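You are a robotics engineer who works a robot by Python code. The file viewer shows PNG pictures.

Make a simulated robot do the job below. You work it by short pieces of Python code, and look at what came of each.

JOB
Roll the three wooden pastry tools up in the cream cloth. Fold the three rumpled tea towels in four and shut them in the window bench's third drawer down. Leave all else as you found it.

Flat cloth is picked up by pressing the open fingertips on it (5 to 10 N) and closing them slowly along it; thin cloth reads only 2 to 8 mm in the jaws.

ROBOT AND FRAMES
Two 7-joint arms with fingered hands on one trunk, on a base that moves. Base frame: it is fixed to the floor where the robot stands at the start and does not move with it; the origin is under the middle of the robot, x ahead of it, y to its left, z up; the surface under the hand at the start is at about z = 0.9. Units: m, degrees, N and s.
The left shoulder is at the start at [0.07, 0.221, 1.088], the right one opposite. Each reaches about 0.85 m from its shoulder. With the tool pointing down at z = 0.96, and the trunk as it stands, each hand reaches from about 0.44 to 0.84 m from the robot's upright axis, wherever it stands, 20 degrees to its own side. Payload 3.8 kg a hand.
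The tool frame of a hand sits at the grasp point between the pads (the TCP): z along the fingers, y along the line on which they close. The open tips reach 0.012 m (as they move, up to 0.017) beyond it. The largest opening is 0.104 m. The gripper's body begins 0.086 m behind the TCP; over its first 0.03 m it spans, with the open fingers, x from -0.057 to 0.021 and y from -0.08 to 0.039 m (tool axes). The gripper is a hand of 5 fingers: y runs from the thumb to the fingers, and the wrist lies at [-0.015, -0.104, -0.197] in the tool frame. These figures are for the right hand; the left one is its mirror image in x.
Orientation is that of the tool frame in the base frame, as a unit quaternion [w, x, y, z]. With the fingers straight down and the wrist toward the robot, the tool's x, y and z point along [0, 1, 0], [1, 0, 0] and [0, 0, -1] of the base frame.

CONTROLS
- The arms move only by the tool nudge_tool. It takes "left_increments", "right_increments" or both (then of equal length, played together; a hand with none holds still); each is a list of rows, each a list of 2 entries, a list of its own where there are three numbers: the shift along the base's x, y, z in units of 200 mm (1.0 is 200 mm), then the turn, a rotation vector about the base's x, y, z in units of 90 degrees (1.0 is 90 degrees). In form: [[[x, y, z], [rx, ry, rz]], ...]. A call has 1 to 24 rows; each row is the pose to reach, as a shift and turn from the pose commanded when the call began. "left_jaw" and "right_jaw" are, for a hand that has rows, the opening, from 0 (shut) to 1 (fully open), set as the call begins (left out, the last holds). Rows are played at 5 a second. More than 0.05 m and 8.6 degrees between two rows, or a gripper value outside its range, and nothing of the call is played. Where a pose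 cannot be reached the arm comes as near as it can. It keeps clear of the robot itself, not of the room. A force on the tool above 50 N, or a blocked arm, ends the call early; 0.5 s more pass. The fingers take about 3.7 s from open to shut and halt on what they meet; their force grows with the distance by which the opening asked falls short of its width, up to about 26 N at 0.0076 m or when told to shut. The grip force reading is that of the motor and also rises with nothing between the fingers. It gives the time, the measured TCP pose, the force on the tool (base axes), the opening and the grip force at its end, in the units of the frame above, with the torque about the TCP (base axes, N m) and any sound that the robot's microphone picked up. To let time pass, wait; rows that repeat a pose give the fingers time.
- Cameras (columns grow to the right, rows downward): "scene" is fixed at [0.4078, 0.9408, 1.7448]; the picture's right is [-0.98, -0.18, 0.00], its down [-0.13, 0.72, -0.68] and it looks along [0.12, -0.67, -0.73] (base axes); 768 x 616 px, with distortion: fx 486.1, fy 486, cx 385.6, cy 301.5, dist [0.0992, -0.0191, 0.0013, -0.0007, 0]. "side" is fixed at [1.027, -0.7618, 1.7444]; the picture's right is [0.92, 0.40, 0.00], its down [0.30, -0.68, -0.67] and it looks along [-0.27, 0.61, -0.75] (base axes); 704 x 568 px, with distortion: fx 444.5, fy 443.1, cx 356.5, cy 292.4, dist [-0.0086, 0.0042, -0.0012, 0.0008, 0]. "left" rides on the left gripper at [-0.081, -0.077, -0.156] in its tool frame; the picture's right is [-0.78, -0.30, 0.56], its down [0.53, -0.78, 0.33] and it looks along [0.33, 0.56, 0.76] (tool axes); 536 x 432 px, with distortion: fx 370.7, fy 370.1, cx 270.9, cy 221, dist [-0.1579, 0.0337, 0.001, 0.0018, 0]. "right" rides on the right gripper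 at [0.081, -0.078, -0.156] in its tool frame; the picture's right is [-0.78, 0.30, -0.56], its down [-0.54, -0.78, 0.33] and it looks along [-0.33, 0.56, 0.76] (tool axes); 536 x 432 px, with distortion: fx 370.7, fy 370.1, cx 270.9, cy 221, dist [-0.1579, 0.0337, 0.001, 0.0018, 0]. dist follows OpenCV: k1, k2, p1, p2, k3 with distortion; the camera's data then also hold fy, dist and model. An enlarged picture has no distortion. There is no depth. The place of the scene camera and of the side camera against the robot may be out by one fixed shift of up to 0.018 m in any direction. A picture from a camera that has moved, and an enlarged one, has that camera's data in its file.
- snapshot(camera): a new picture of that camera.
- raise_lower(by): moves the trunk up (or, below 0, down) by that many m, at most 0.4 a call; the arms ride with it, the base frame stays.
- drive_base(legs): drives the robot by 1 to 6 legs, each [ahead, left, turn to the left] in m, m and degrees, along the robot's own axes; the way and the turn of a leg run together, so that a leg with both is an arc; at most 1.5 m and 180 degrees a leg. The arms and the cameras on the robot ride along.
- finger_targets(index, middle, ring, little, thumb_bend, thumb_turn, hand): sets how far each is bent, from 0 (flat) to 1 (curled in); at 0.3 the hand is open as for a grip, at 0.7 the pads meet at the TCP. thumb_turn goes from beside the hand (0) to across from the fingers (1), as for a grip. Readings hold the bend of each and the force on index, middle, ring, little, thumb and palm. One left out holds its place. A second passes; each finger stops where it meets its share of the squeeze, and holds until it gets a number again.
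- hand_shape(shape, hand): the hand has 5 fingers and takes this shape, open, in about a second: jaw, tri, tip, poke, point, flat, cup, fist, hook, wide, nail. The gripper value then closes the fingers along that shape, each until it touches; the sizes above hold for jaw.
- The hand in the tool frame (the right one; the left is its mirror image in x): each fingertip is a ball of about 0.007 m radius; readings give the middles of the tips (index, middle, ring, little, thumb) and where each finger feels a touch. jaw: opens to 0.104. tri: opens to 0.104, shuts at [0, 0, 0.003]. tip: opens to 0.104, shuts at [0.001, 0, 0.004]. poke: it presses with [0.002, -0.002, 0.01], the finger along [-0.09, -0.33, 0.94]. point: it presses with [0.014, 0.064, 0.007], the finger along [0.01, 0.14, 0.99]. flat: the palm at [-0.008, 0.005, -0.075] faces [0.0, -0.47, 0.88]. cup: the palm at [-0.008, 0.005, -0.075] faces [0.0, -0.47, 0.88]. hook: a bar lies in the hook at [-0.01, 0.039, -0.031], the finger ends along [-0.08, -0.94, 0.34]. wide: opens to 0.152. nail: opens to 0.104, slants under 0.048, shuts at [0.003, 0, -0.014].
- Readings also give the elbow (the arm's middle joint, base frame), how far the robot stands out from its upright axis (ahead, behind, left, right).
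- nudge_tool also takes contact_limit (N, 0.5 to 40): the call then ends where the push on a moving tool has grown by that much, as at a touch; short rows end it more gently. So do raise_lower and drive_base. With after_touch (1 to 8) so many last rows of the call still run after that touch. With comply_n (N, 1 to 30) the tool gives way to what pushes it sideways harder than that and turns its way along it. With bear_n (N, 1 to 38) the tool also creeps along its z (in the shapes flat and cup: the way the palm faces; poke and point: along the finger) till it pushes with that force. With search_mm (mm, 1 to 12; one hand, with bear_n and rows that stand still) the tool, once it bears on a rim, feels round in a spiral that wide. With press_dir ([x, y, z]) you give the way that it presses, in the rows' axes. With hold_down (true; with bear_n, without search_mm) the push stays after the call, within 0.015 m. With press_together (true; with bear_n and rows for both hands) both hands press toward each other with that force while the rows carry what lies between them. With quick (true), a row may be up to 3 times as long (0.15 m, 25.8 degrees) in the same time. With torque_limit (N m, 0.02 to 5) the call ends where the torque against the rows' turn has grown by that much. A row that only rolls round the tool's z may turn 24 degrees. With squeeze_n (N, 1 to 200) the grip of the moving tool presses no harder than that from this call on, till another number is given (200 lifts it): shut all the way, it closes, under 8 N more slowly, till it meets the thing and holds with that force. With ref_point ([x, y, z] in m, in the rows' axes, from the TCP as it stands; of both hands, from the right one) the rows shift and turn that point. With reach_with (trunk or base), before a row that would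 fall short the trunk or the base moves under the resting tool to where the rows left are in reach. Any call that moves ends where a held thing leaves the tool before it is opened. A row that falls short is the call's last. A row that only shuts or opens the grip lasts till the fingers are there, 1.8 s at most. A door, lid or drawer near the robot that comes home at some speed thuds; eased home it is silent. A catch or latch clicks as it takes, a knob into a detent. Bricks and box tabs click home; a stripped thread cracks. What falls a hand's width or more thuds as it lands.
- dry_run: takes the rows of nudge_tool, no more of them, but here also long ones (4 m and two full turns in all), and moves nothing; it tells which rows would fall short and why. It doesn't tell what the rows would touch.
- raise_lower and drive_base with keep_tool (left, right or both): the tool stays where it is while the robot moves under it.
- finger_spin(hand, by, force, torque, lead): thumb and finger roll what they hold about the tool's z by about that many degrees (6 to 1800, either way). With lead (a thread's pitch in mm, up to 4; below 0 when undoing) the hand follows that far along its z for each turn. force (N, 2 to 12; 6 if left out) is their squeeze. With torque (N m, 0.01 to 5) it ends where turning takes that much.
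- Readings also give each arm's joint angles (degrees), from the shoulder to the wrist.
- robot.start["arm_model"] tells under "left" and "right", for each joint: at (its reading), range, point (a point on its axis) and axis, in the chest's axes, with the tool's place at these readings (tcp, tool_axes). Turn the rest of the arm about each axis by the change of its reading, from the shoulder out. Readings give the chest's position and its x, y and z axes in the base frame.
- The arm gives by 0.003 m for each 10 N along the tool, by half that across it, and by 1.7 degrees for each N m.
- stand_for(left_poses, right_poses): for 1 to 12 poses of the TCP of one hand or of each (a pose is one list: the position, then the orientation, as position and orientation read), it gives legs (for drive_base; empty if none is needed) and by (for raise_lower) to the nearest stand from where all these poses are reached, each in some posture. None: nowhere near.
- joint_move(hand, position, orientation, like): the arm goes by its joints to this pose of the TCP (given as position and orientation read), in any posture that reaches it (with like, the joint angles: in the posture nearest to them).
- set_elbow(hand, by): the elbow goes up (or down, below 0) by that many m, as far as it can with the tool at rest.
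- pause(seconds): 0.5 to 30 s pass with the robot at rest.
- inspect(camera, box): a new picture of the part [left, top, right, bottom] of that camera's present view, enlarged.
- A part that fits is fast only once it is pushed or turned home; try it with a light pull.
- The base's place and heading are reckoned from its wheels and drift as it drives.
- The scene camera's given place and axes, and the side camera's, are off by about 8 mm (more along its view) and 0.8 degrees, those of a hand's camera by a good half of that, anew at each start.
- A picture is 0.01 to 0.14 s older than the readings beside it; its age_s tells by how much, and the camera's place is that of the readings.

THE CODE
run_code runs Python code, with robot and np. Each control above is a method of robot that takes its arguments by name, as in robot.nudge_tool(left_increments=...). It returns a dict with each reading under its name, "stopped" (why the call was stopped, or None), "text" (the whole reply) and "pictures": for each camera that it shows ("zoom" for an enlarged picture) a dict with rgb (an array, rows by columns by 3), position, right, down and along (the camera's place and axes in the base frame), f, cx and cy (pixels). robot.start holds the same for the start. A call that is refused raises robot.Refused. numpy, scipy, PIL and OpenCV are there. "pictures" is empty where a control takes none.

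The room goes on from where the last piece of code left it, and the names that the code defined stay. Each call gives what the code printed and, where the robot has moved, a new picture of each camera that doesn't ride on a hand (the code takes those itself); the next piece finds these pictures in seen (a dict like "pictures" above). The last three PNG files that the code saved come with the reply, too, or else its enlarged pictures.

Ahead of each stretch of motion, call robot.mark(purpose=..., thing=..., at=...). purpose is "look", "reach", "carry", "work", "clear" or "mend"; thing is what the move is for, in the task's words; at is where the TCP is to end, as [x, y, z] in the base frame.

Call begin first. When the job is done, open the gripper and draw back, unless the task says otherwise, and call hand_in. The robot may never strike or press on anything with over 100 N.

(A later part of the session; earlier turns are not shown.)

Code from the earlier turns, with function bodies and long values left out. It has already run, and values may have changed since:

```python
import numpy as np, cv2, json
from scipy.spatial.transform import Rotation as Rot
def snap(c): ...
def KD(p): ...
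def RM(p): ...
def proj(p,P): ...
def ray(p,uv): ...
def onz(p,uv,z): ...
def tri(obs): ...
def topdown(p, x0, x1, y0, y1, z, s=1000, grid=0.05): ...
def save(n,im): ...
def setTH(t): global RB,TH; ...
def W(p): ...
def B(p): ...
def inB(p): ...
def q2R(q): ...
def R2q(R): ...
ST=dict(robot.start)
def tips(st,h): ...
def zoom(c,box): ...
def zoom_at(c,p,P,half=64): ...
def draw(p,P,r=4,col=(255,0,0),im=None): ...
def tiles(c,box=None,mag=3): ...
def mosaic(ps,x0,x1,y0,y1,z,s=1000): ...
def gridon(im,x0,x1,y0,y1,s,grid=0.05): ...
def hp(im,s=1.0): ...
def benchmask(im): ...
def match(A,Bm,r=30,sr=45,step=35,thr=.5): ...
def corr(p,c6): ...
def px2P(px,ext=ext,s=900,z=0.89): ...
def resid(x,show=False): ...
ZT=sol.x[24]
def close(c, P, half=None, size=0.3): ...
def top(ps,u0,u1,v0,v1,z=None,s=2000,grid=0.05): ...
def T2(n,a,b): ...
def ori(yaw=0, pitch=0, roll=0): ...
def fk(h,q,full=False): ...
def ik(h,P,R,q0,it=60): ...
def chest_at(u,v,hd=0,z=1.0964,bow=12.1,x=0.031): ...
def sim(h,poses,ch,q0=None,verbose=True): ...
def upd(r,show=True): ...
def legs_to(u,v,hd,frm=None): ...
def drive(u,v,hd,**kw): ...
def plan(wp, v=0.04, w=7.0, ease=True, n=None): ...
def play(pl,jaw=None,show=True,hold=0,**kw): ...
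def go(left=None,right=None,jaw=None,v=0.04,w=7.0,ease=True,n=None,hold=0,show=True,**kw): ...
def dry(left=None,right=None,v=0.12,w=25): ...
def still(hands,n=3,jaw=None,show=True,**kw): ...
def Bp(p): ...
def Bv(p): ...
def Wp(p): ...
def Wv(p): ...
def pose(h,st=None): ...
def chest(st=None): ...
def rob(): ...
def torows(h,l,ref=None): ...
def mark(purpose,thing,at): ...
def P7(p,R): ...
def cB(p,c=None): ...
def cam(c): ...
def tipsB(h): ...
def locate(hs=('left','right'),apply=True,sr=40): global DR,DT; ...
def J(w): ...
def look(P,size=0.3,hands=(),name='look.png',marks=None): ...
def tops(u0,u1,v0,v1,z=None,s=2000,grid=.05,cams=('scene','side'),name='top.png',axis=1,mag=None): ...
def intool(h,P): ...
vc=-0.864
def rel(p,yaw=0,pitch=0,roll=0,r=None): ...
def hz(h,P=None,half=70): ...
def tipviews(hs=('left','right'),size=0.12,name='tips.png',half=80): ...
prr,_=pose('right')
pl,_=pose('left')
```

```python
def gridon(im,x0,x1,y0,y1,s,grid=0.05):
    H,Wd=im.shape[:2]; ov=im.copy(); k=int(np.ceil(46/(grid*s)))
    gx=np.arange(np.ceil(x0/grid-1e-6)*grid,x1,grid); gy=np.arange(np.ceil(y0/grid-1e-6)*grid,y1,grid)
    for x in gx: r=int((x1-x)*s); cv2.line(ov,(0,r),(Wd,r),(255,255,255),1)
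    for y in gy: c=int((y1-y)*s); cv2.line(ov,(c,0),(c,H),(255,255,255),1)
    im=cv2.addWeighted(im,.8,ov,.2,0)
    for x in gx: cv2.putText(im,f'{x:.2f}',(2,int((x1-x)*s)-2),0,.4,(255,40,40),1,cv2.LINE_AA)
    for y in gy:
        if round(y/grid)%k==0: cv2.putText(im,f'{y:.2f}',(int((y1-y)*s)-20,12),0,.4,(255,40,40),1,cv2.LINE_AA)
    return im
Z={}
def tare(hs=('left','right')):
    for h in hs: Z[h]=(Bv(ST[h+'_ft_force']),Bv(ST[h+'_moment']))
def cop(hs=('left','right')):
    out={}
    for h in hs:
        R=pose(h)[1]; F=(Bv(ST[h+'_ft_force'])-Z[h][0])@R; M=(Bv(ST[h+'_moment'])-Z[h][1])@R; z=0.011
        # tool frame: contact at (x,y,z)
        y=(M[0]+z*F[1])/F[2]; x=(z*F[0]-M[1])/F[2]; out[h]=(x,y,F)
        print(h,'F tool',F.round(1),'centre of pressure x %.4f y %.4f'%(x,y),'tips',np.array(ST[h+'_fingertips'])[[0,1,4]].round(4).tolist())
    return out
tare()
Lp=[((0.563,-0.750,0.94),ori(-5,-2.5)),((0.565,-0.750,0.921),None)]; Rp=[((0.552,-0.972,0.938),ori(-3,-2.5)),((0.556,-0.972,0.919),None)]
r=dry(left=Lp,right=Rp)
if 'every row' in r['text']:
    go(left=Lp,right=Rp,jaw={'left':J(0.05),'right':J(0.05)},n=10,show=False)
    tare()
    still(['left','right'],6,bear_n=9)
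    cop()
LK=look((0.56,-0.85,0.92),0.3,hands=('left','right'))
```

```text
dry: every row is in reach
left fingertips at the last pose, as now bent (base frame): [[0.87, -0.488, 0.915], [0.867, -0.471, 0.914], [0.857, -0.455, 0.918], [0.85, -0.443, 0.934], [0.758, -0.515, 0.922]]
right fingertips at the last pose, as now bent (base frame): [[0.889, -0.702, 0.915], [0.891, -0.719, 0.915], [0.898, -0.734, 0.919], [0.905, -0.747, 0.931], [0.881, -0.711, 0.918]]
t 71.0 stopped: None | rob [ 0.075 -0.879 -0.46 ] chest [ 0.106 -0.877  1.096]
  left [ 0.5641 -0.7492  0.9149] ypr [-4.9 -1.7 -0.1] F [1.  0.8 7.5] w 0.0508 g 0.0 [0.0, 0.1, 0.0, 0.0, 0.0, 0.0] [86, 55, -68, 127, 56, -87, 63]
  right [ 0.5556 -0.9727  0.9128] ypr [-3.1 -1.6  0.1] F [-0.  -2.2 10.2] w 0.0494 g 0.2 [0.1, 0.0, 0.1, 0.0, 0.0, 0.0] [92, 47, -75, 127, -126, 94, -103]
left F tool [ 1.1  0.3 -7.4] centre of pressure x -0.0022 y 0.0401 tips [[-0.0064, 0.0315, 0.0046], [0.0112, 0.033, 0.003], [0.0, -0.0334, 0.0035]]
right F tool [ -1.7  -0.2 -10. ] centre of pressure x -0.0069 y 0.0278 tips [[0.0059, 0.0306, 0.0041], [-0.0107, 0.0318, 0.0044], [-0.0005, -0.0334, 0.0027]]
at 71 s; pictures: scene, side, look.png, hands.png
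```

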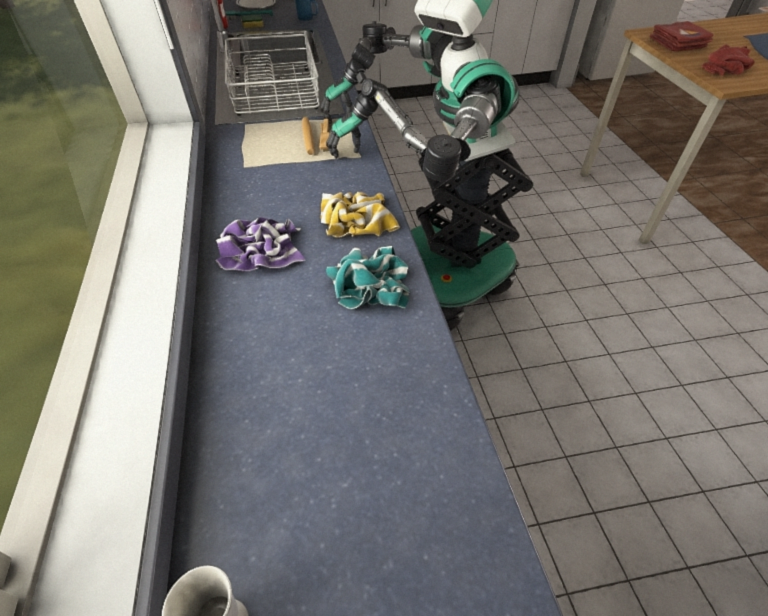

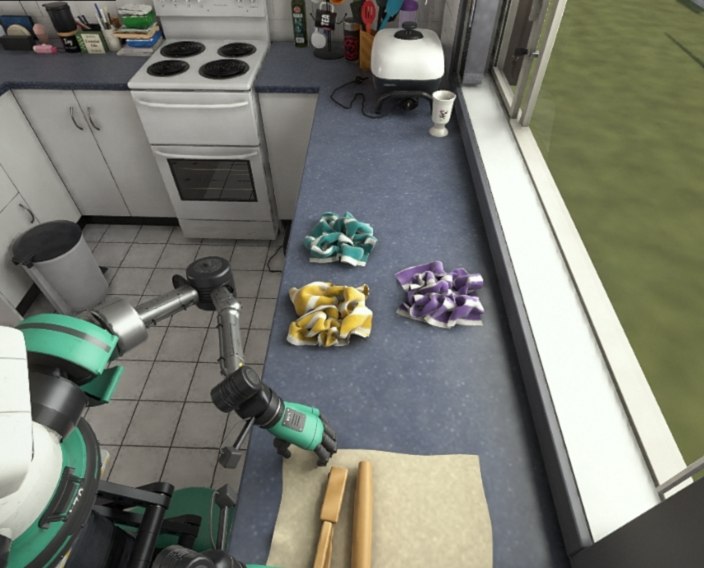

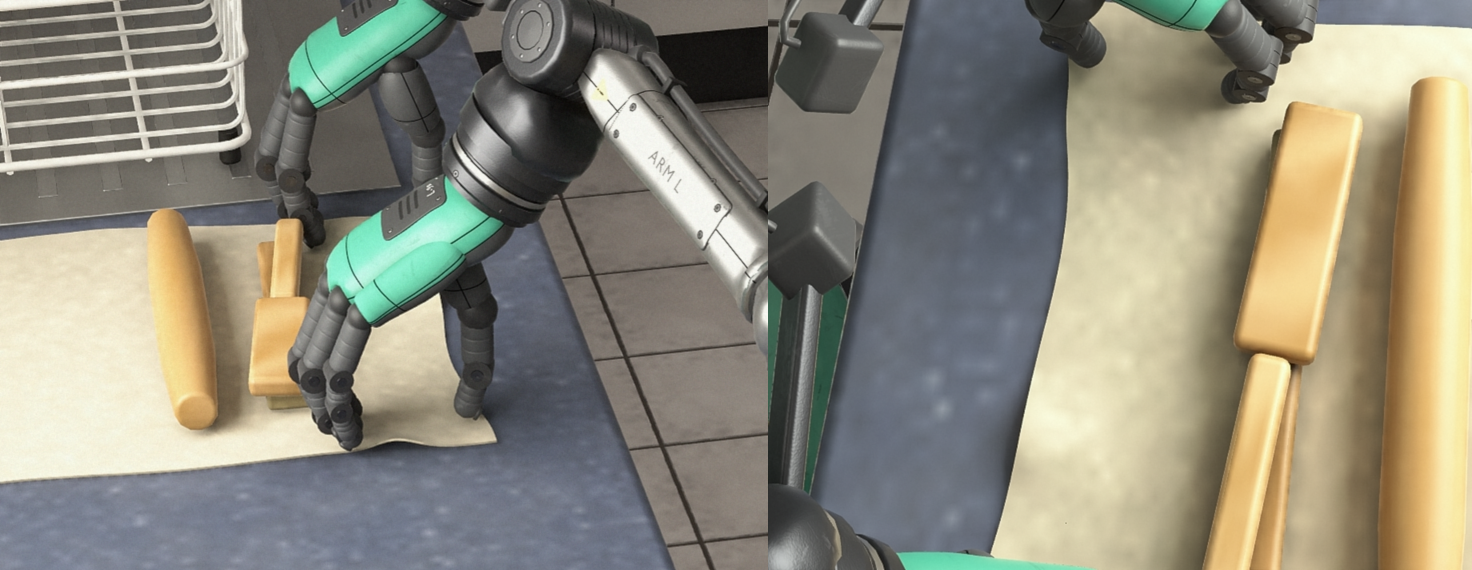

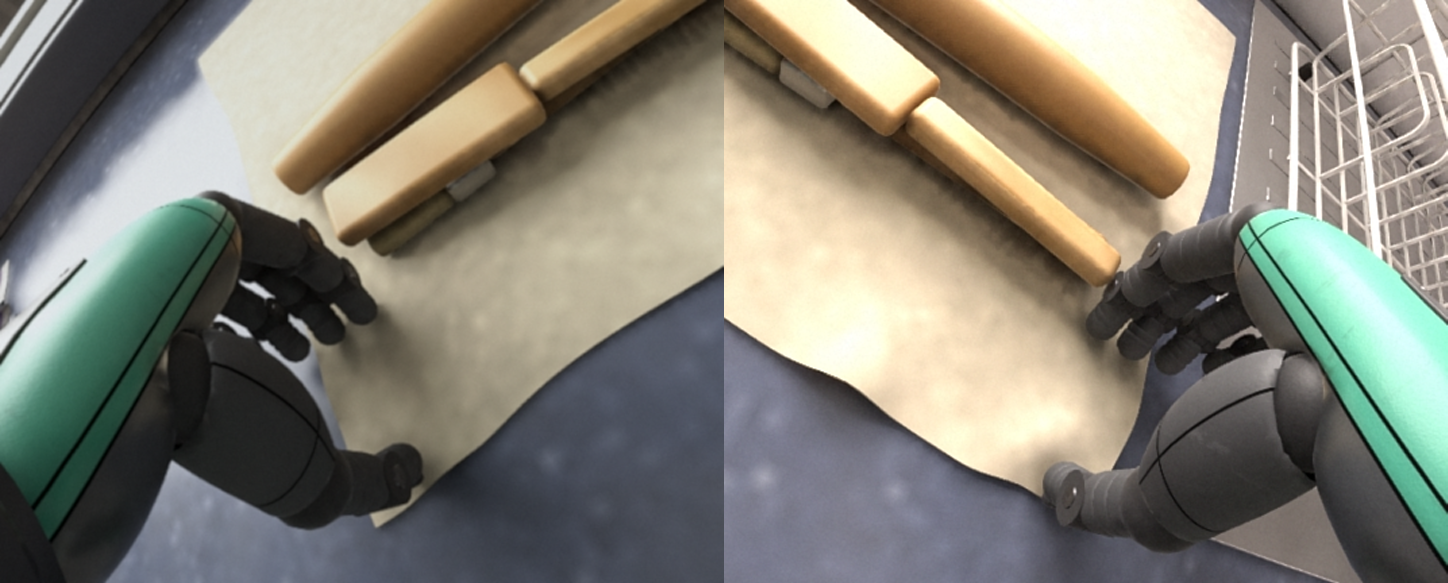

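```python
def tilt(h,deg):
    p,R=pose(h); return [(p,Rot.from_rotvec(R[:,0]*np.radians(-deg)).as_matrix()@R)]
go(left=tilt('left',2.2),right=tilt('right',1.6),n=2,ease=False,hold=3,bear_n=9)
cop()
save('a.png',np.zeros((8,8,3),np.uint8))
```

```text
t 72.5 stopped: None | rob [ 0.075 -0.879 -0.46 ] chest [ 0.106 -0.877  1.096]
  left [ 0.5643 -0.7497  0.914 ] ypr [-4.9  0.4  0. ] F [1.  1.2 8.7] w 0.0501 g 0.0 [0.1, 0.0, 0.0, 0.1, 0.0, 0.0] [85, 56, -68, 129, 54, -86, 64]
  right [ 0.555  -0.9719  0.9124] ypr [-3.  -0.1  0.2] F [-0.8 -0.6  8.4] w 0.0501 g 0.1 [0.1, 0.0, 0.0, 0.1, 0.0, 0.1] [91, 47, -75, 128, -128, 93, -102]
left F tool [ 1.5  0.6 -8.6] centre of pressure x 0.0050 y 0.0255 tips [[-0.0064, 0.0315, 0.0046], [0.0108, 0.0319, 0.0041], [0.0, -0.0334, 0.0035]]
right F tool [-0.  -0.8 -8.2] centre of pressure x -0.0141 y 0.0169 tips [[0.0057, 0.0328, 0.004], [-0.0107, 0.0318, 0.0044], [-0.0005, -0.0334, 0.0027]]
at 72 s; pictures: scene, side, a.png
```

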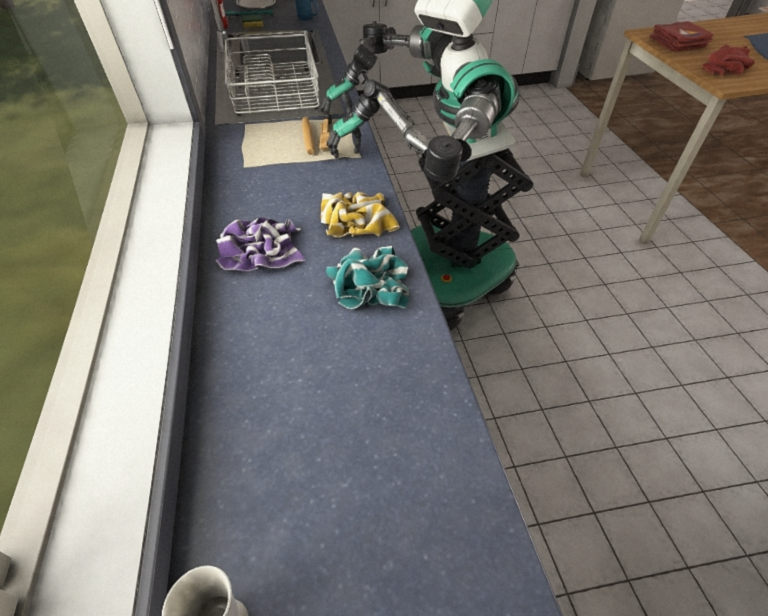

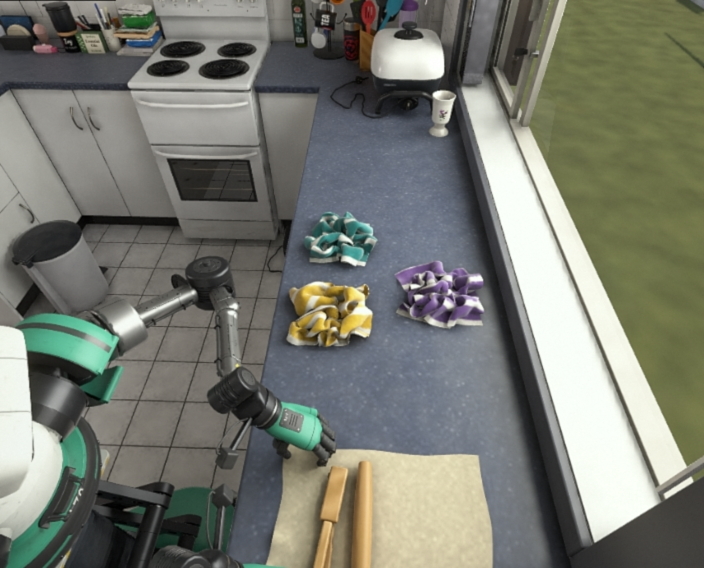

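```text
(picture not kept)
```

```python
go(left=tilt('left',2.0),right=tilt('right',1.4),n=2,ease=False,hold=2,bear_n=9,show=False)
c=cop()
mark('work','cream cloth',pose('left')[0])
still(['left','right'],5,jaw={'left':J(0.024),'right':J(0.024)},bear_n=9)
cop()
LK=look((0.56,-0.85,0.92),0.3,hands=('left','right'))
```

```text
left F tool [-0.1  0.5 -6.3] centre of pressure x 0.0006 y -0.0305 tips [[-0.0064, 0.0315, 0.0046], [0.0108, 0.0319, 0.0041], [-0.0003, -0.0326, 0.0025]]
right F tool [-0.7 -0.  -8.9] centre of pressure x -0.0078 y -0.0205 tips [[0.0058, 0.0325, 0.0033], [-0.0101, 0.0329, 0.0051], [-0.0005, -0.0334, 0.0027]]
t 75.3 stopped: stopped in row 2 (left hand): the held thing left the tool; the commanded pose is now the measured one | rob [ 0.075 -0.879 -0.46 ] chest [ 0.108 -0.877  1.095]
  left [ 0.5649 -0.7499  0.9141] ypr [-4.9  2.  -0. ] F [ 0.9 -0.8  6.8] w 0.0237 g 0.1 [0.0, 0.0, 0.0, 0.0, 0.0, 0.0] [85, 56, -68, 130, 52, -85, 65]
  right [ 0.5553 -0.9723  0.911 ] ypr [-3.   0.5  0.2] F [-0.  -0.3  0.7] w 0.0161 g 16.0 [0.0, 0.0, 0.0, 0.0, 0.0, 0.0] [91, 48, -75, 129, -129, 93, -102]
left F tool [-0.5  0.8 -6.7] centre of pressure x -0.0014 y 0.0011 tips [[-0.0058, 0.0239, 0.0044], [0.011, 0.0204, 0.0035], [0.0005, -0.016, 0.0022]]
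right F tool [ 0.2 -0.  -0.5] centre of pressure x -0.0560 y -0.0370 tips [[0.0055, 0.0112, 0.002], [-0.0117, 0.0113, 0.0022], [0.0007, -0.0035, -0.0015]]
at 76 s; pictures: scene, side, look.png, hands.png
```

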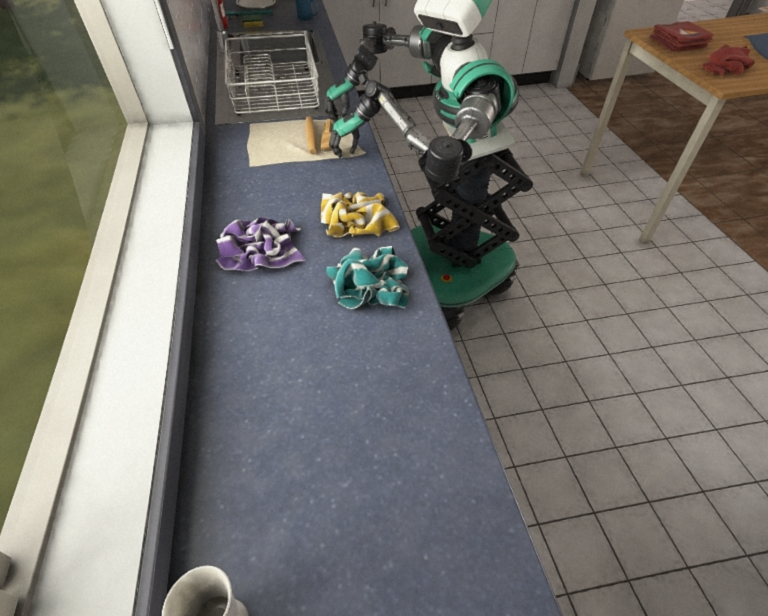

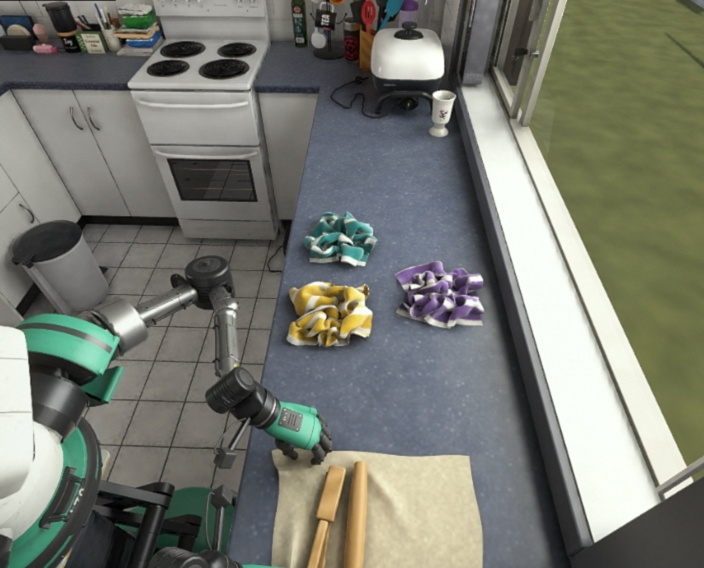

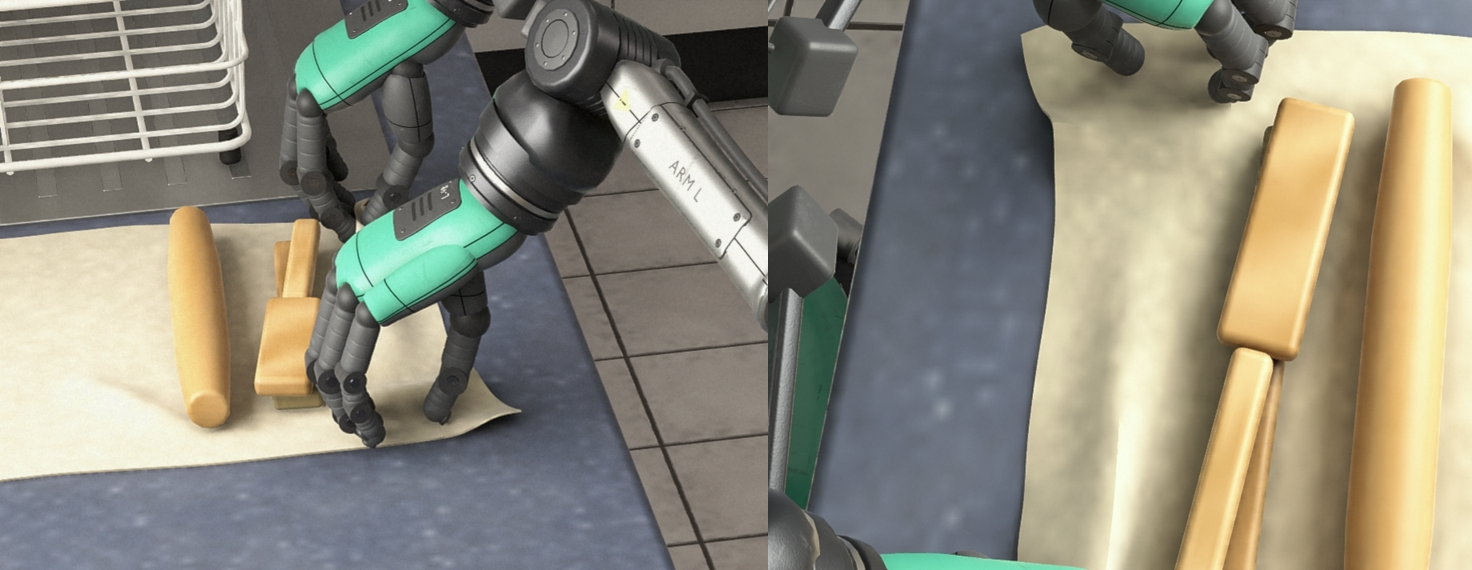

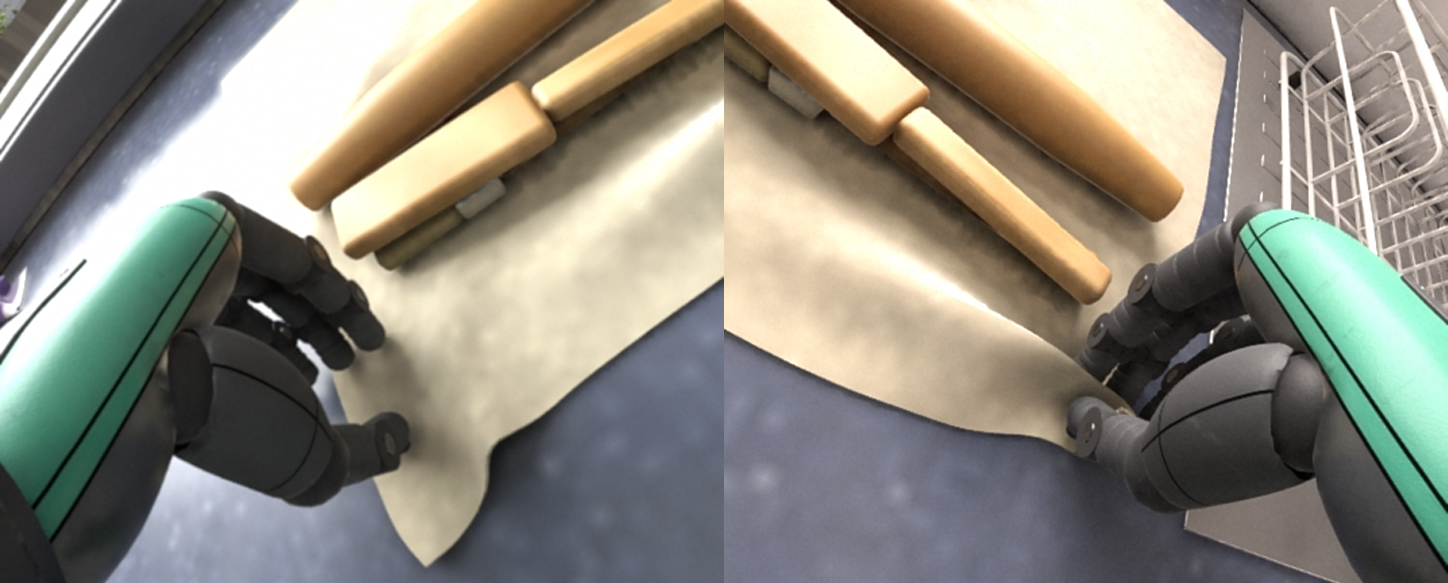

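```python
pl,_=pose('left'); prr,_=pose('right')
mark('mend','cream cloth',(0.552,-0.75,0.93))
go(left=[(pl+[0,0,.008],None),((0.553,-0.752,0.928),ori(-5,3))],right=[(prr+[0,0,.002],None),(prr+[0,0,.004],None)],jaw={'right':0},n=3,ease=False,squeeze_n=20,show=False)
still(['left'],1,jaw={'left':J(0.058)})
print(ST['right_fingertips'])
o=tops(0.46,0.72,-1.04,-0.68,z=ZT+.002,s=1400,grid=.02,cams=('side','left','right'))
tipviews()
```

```text
t 78.8 stopped: None | rob [ 0.075 -0.879 -0.46 ] chest [ 0.108 -0.877  1.095]
  left [ 0.553  -0.7516  0.9247] ypr [-4.9  2.5 -0.3] F [ 0.4 -0.1 -0.2] w 0.0567 g 0.0 [0.0, 0.0, 0.0, 0.1, 0.0, 0.1] [86, 57, -67, 133, 53, -87, 66]
  right [ 0.5557 -0.9722  0.9144] ypr [-3.   0.5  0.2] F [ 0.1 -0.   0.2] w 0.0 g 20.0 [0.1, 0.1, 0.1, 0.1, 0.1, 0.1] [92, 48, -75, 128, -128, 93, -102]
[[0.0087, 0.0059, 0.0035], [-0.0108, 0.0073, 0.0052], [-0.0282, 0.0, 0.0005], [-0.0432, 0.002, -0.0122], [0.0021, -0.0069, 0.002]]
at 79 s; pictures: scene, side, top.png, tips.png
```

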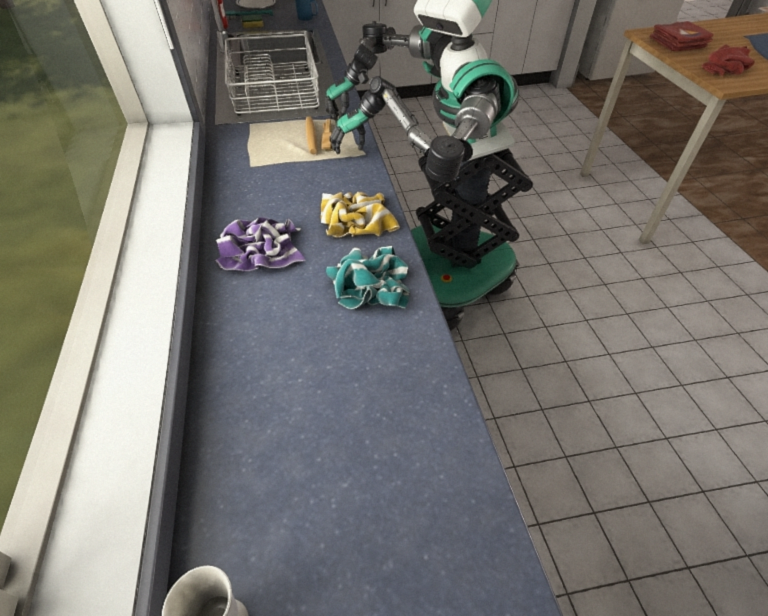

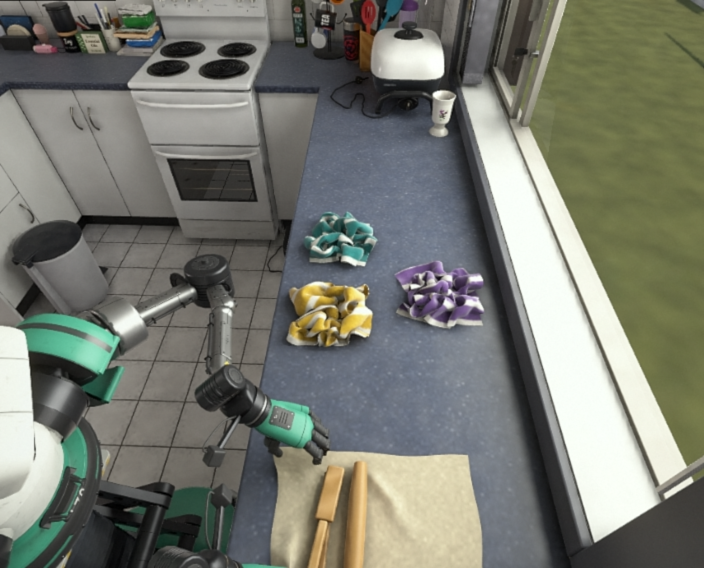

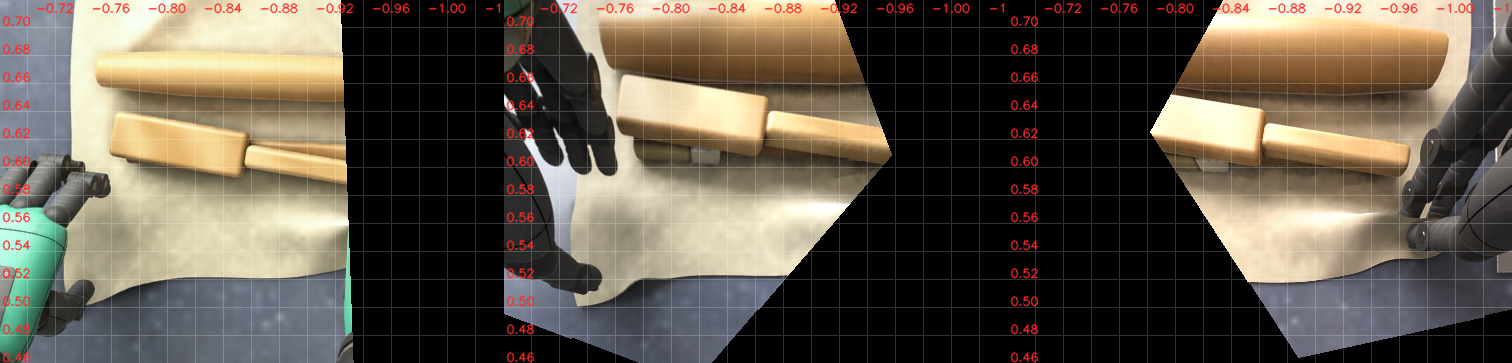

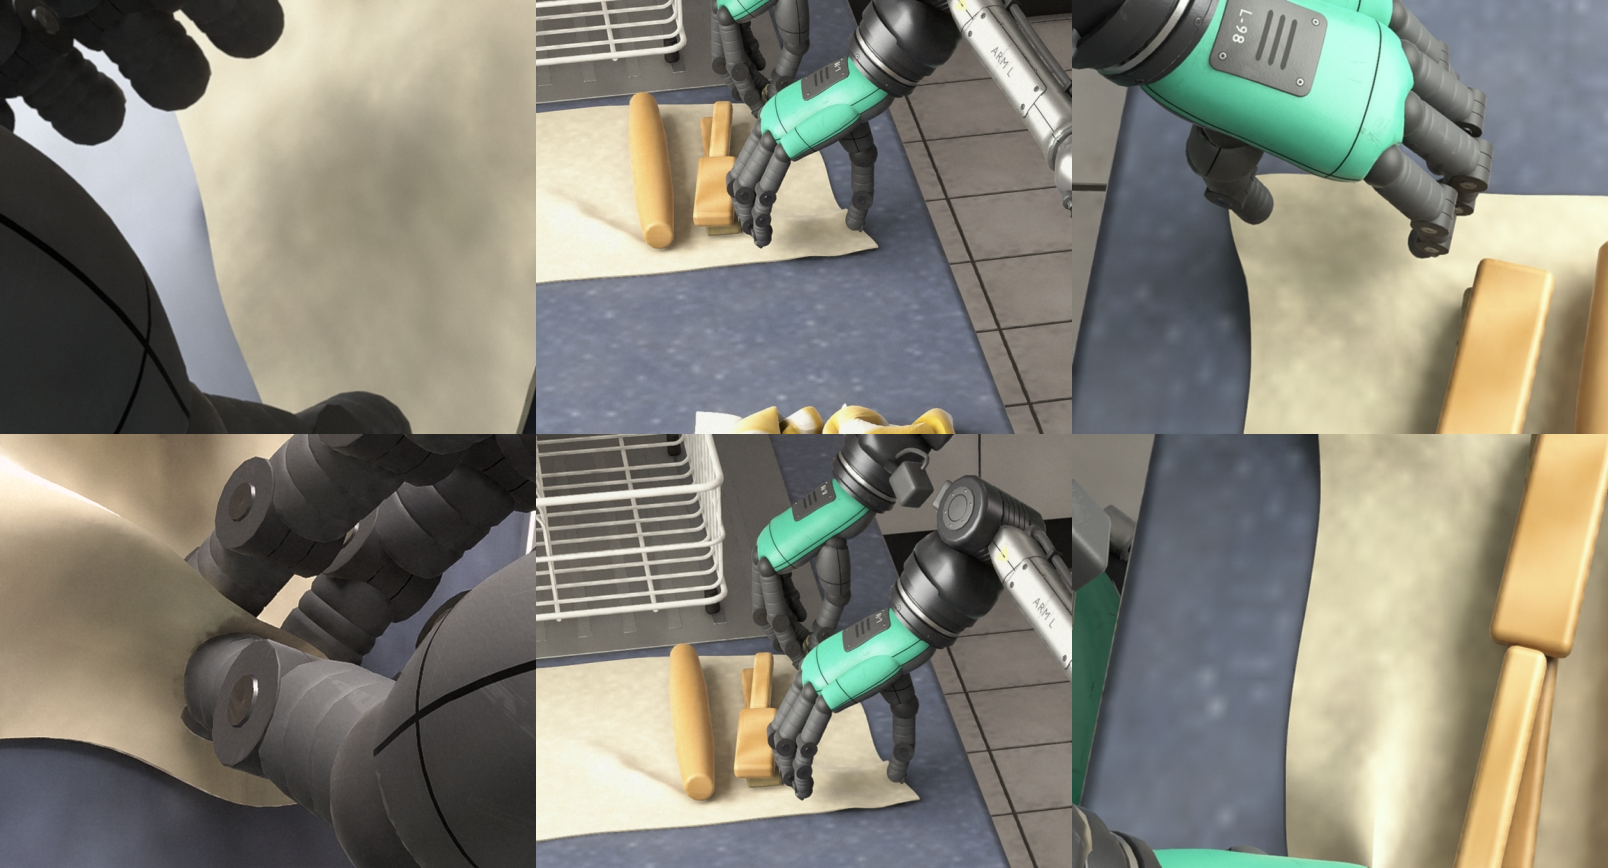

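```python
tare(('left',))
mark('work','cream cloth',(0.572,-0.755,0.913))
go(left=[((0.551,-0.755,0.917),ori(-2,3))],n=2,ease=False,hold=3,bear_n=9,show=False)
cop(('left',))
pl,_=pose('left')
go(left=[(pl+[.022,-.001,0],ori(-2,2))],jaw={'left':0},n=9,ease=False,hold=2,bear_n=9,squeeze_n=20)
cop(('left',))
LK=look((0.56,-0.85,0.92),0.3,hands=('left','right'))
```

```text
left F tool [  2.2   0.9 -10.7] centre of pressure x 0.0020 y -0.0439 tips [[-0.0055, 0.0361, 0.0047], [0.0113, 0.0363, 0.0045], [0.001, -0.0373, 0.0029]]
t 83.2 stopped: None | rob [ 0.075 -0.879 -0.46 ] chest [ 0.107 -0.877  1.095]
  left [ 0.5732 -0.7564  0.9154] ypr [-1.7  2.9 -0.1] F [1.2 0.3 8. ] w 0.0 g 19.7 [0.1, 0.0, 0.0, 0.0, 0.0, 0.0] [85, 53, -68, 128, 49, -88, 68]
  right [ 0.555  -0.9724  0.9147] ypr [-3.   0.5  0.2] F [ 0.5 -0.2  0.3] w 0.0 g 20.5 [0.0, 0.1, 0.0, 0.0, 0.0, 0.1] [92, 48, -75, 128, -128, 93, -102]
left F tool [ 0.4  1.2 -8.2] centre of pressure x -0.0011 y -0.0044 tips [[-0.0063, 0.0019, 0.0038], [0.0111, 0.0015, 0.005], [0.0, -0.0172, 0.0041]]
at 84 s; pictures: scene, side, look.png, hands.png
```

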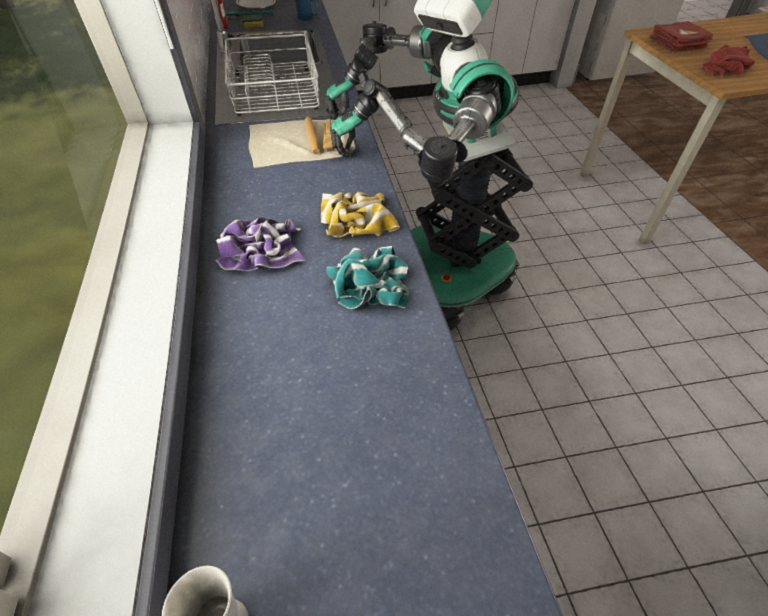

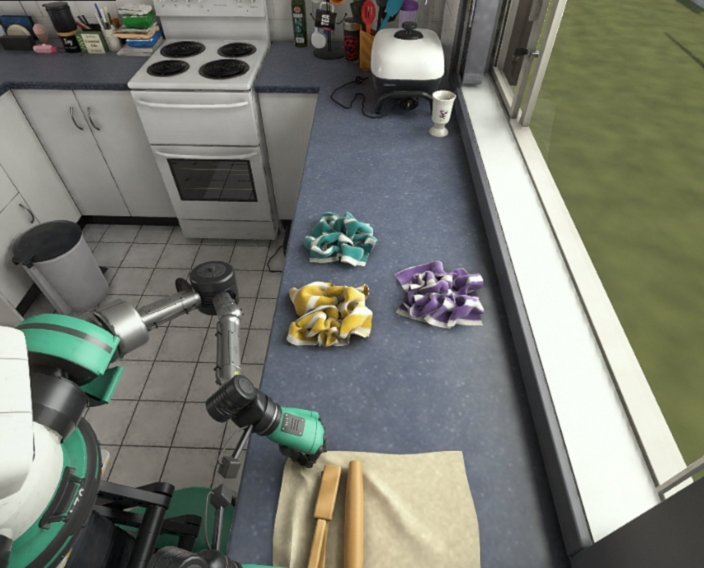

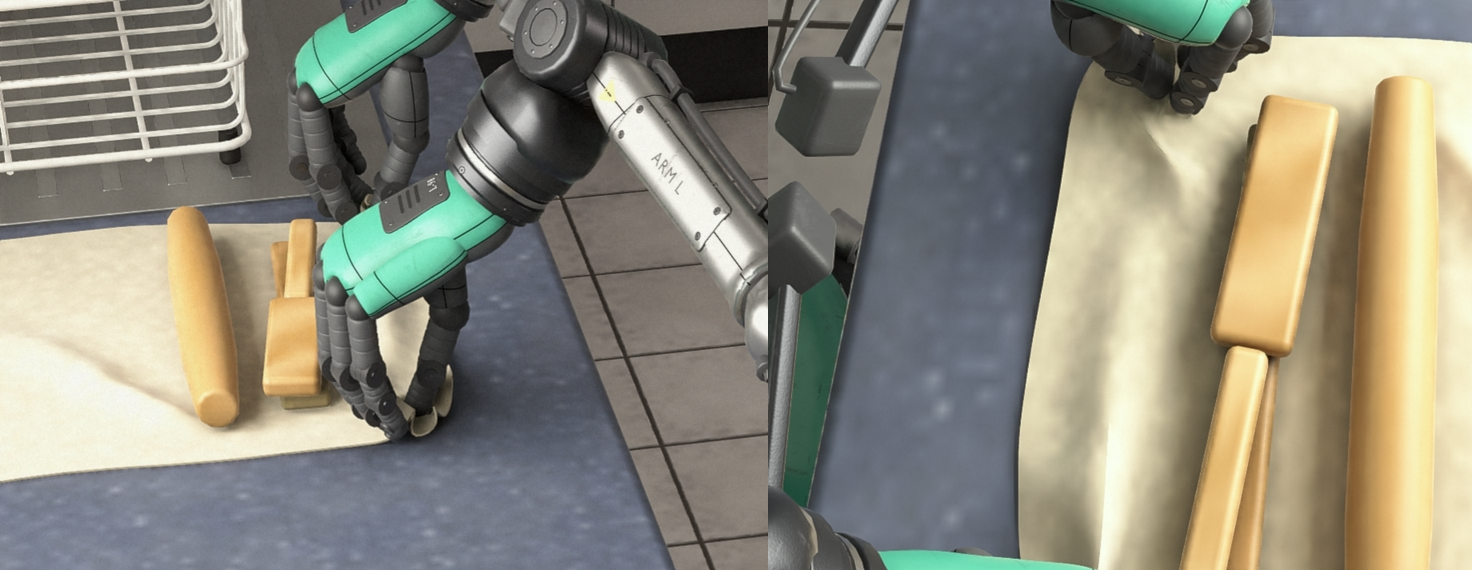

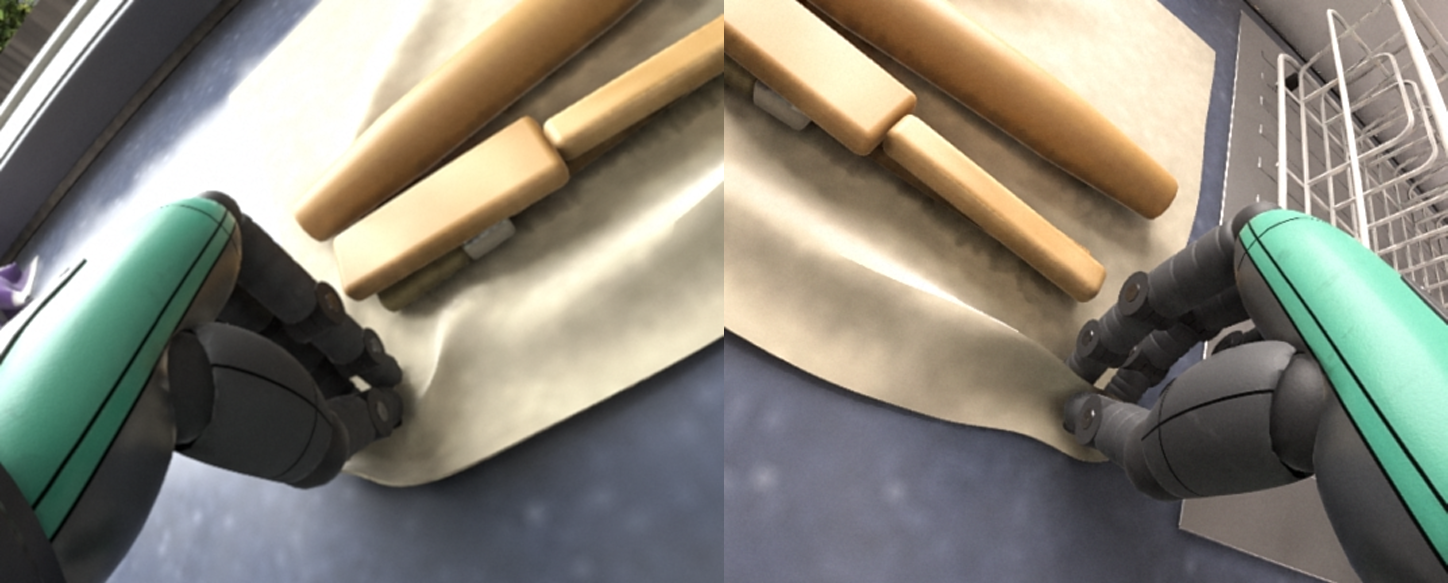

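```python
mark('work','cream cloth',(0.615,-0.757,0.962))
go(left=[((0.578,-0.756,0.94),ori(-3,0)),((0.612,-0.755,0.962),ori(-5,-6))],right=[((0.568,-0.972,0.94),ori(-1,-1)),((0.605,-0.973,0.962),ori(3,-6))],v=0.012)
print(np.array(ST['left_fingertips'])[[0,1,4]],np.array(ST['right_fingertips'])[[0,1,4]])
LK=look((0.62,-0.85,0.93),0.3,hands=('left','right'))
```

```text
t 86.2 stopped: None | rob [ 0.075 -0.879 -0.46 ] chest [ 0.108 -0.877  1.096]
  left [ 0.6126 -0.7543  0.9569] ypr [-5.1 -6.3  0.3] F [ 0.3 -0.3 -0.1] w 0.0 g 19.6 [0.0, 0.0, 0.0, 0.0, 0.0, 0.1] [91, 45, -64, 111, 63, -92, 54]
  right [ 0.6056 -0.9725  0.9621] ypr [ 3.1 -6.2  0.1] F [-0.  -0.1  0.2] w 0.0 g 20.1 [0.0, 0.0, 0.1, 0.0, 0.1, 0.0] [97, 42, -70, 111, -116, 92, -119]
[[-0.0064  0.0029  0.0043]
 [ 0.0115 -0.0039  0.0032]
 [-0.0021 -0.009   0.002 ]] [[ 0.0068  0.0076  0.0036]
 [-0.0106  0.0036  0.0039]
 [ 0.0015 -0.0058  0.0022]]
at 86 s; pictures: scene, side, look.png, hands.png
```

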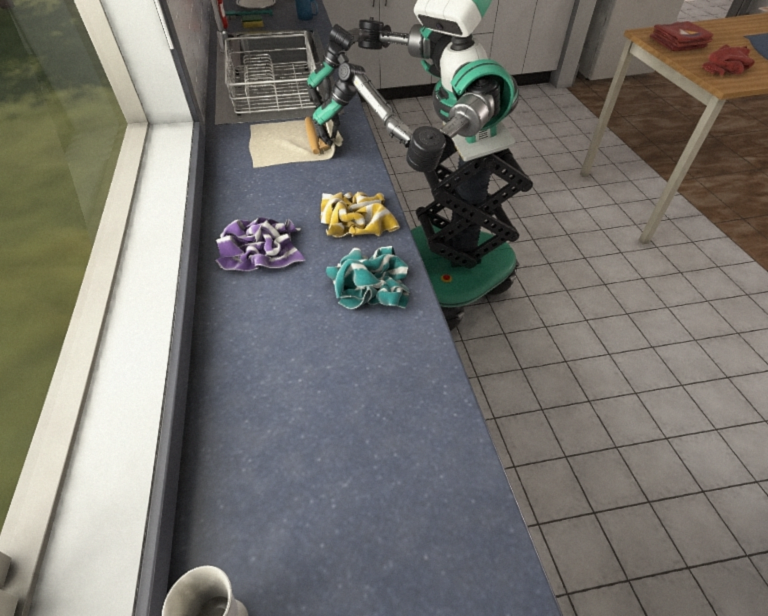

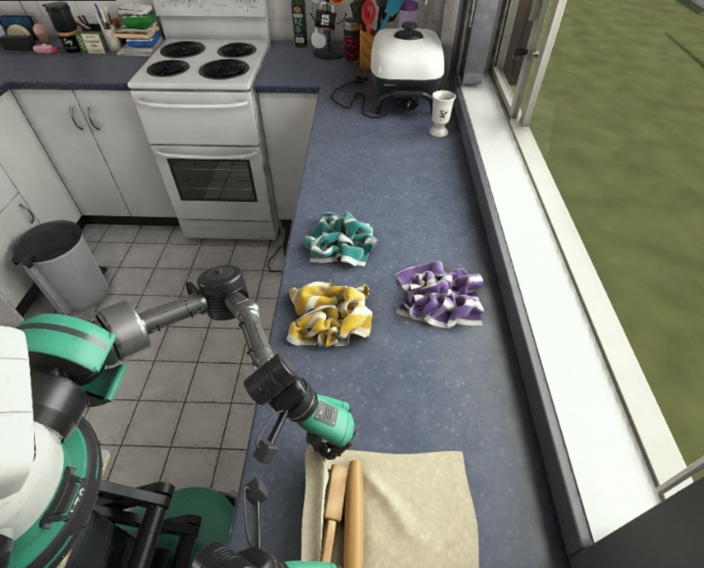

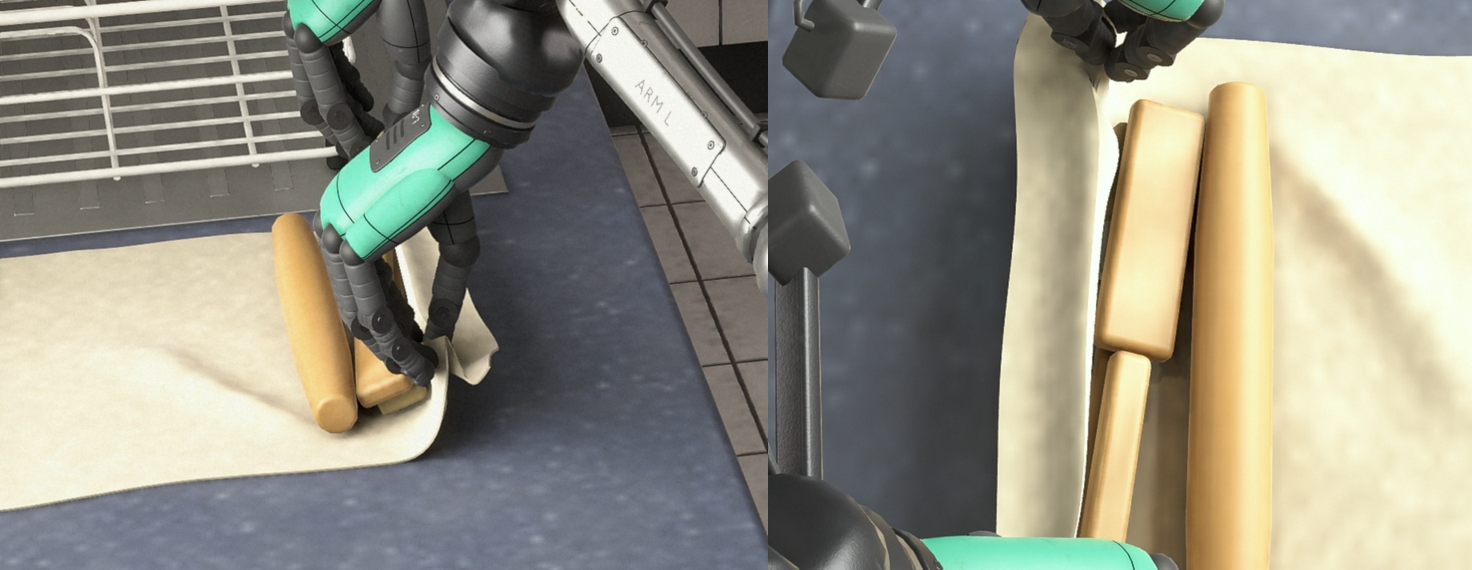

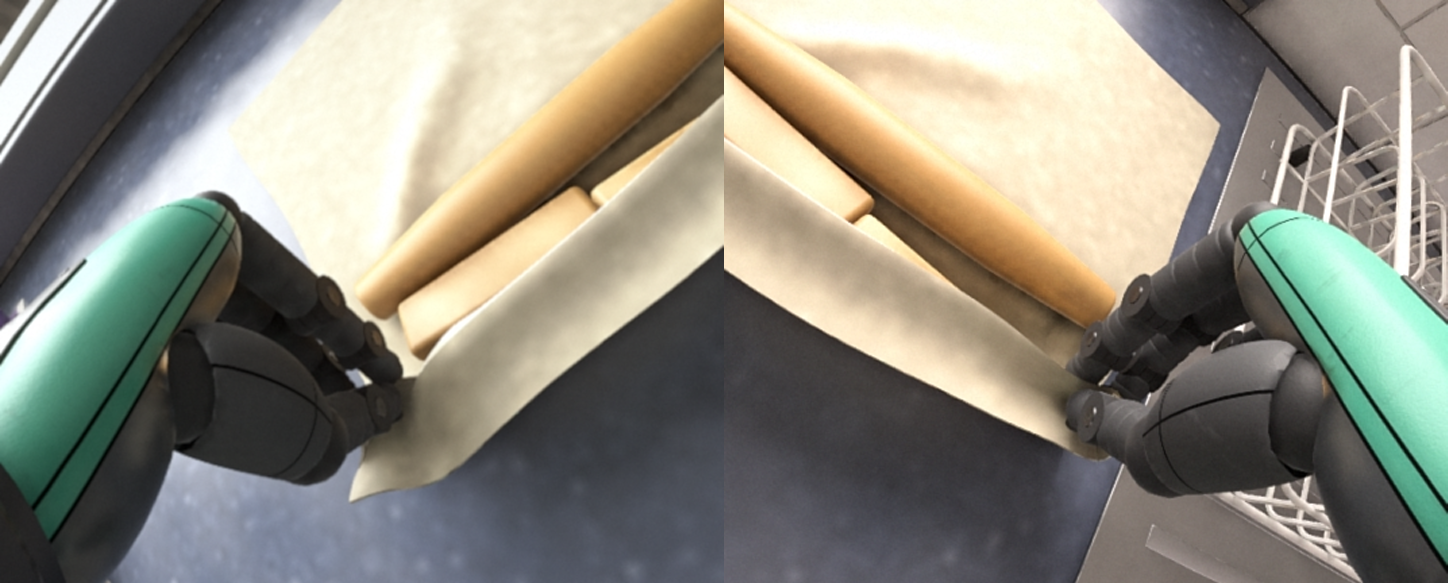

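```python
Lp=[((0.648,-0.755,0.964),ori(-5,-20)),((0.682,-0.755,0.954),ori(-5,-30))]; Rp=[((0.644,-0.973,0.962),ori(3,-20)),((0.68,-0.973,0.951),ori(3,-30))]
r=dry(left=Lp,right=Rp)
if 'every row' in r['text']:
    mark('work','cream cloth',Lp[-1][0])
    go(left=Lp,right=Rp,v=0.012,w=4)
LK=look((0.66,-0.85,0.93),0.3,hands=('left','right'))
```

```text
dry: every row is in reach
left fingertips at the last pose, as now bent (base frame): [[0.927, -0.468, 0.95], [0.918, -0.451, 0.953], [0.916, -0.434, 0.954], [0.921, -0.418, 0.964], [0.917, -0.465, 0.957]]
right fingertips at the last pose, as now bent (base frame): [[1.003, -0.657, 0.944], [1.008, -0.674, 0.945], [1.012, -0.691, 0.951], [1.027, -0.701, 0.96], [0.996, -0.667, 0.952]]
t 88.4 stopped: None | rob [ 0.075 -0.879 -0.46 ] chest [ 0.108 -0.877  1.096]
  left [ 0.6818 -0.7548  0.9539] ypr [ -4.9 -30.1  -0.1] F [ 0.3 -0.4  0.2] w 0.0 g 20.1 [0.0, 0.1, 0.0, 0.1, 0.1, 0.0] [98, 23, -66, 64, 73, -102, 32]
  right [ 0.6795 -0.9727  0.9502] ypr [  3.1 -30.1  -0.1] F [-0.9 -0.4  0.3] w 0.0 g 20.1 [0.1, 0.0, 0.1, 0.0, 0.0, 0.1] [102, 20, -72, 63, -103, 100, -143]
at 88 s; pictures: scene, side, look.png, hands.png
```

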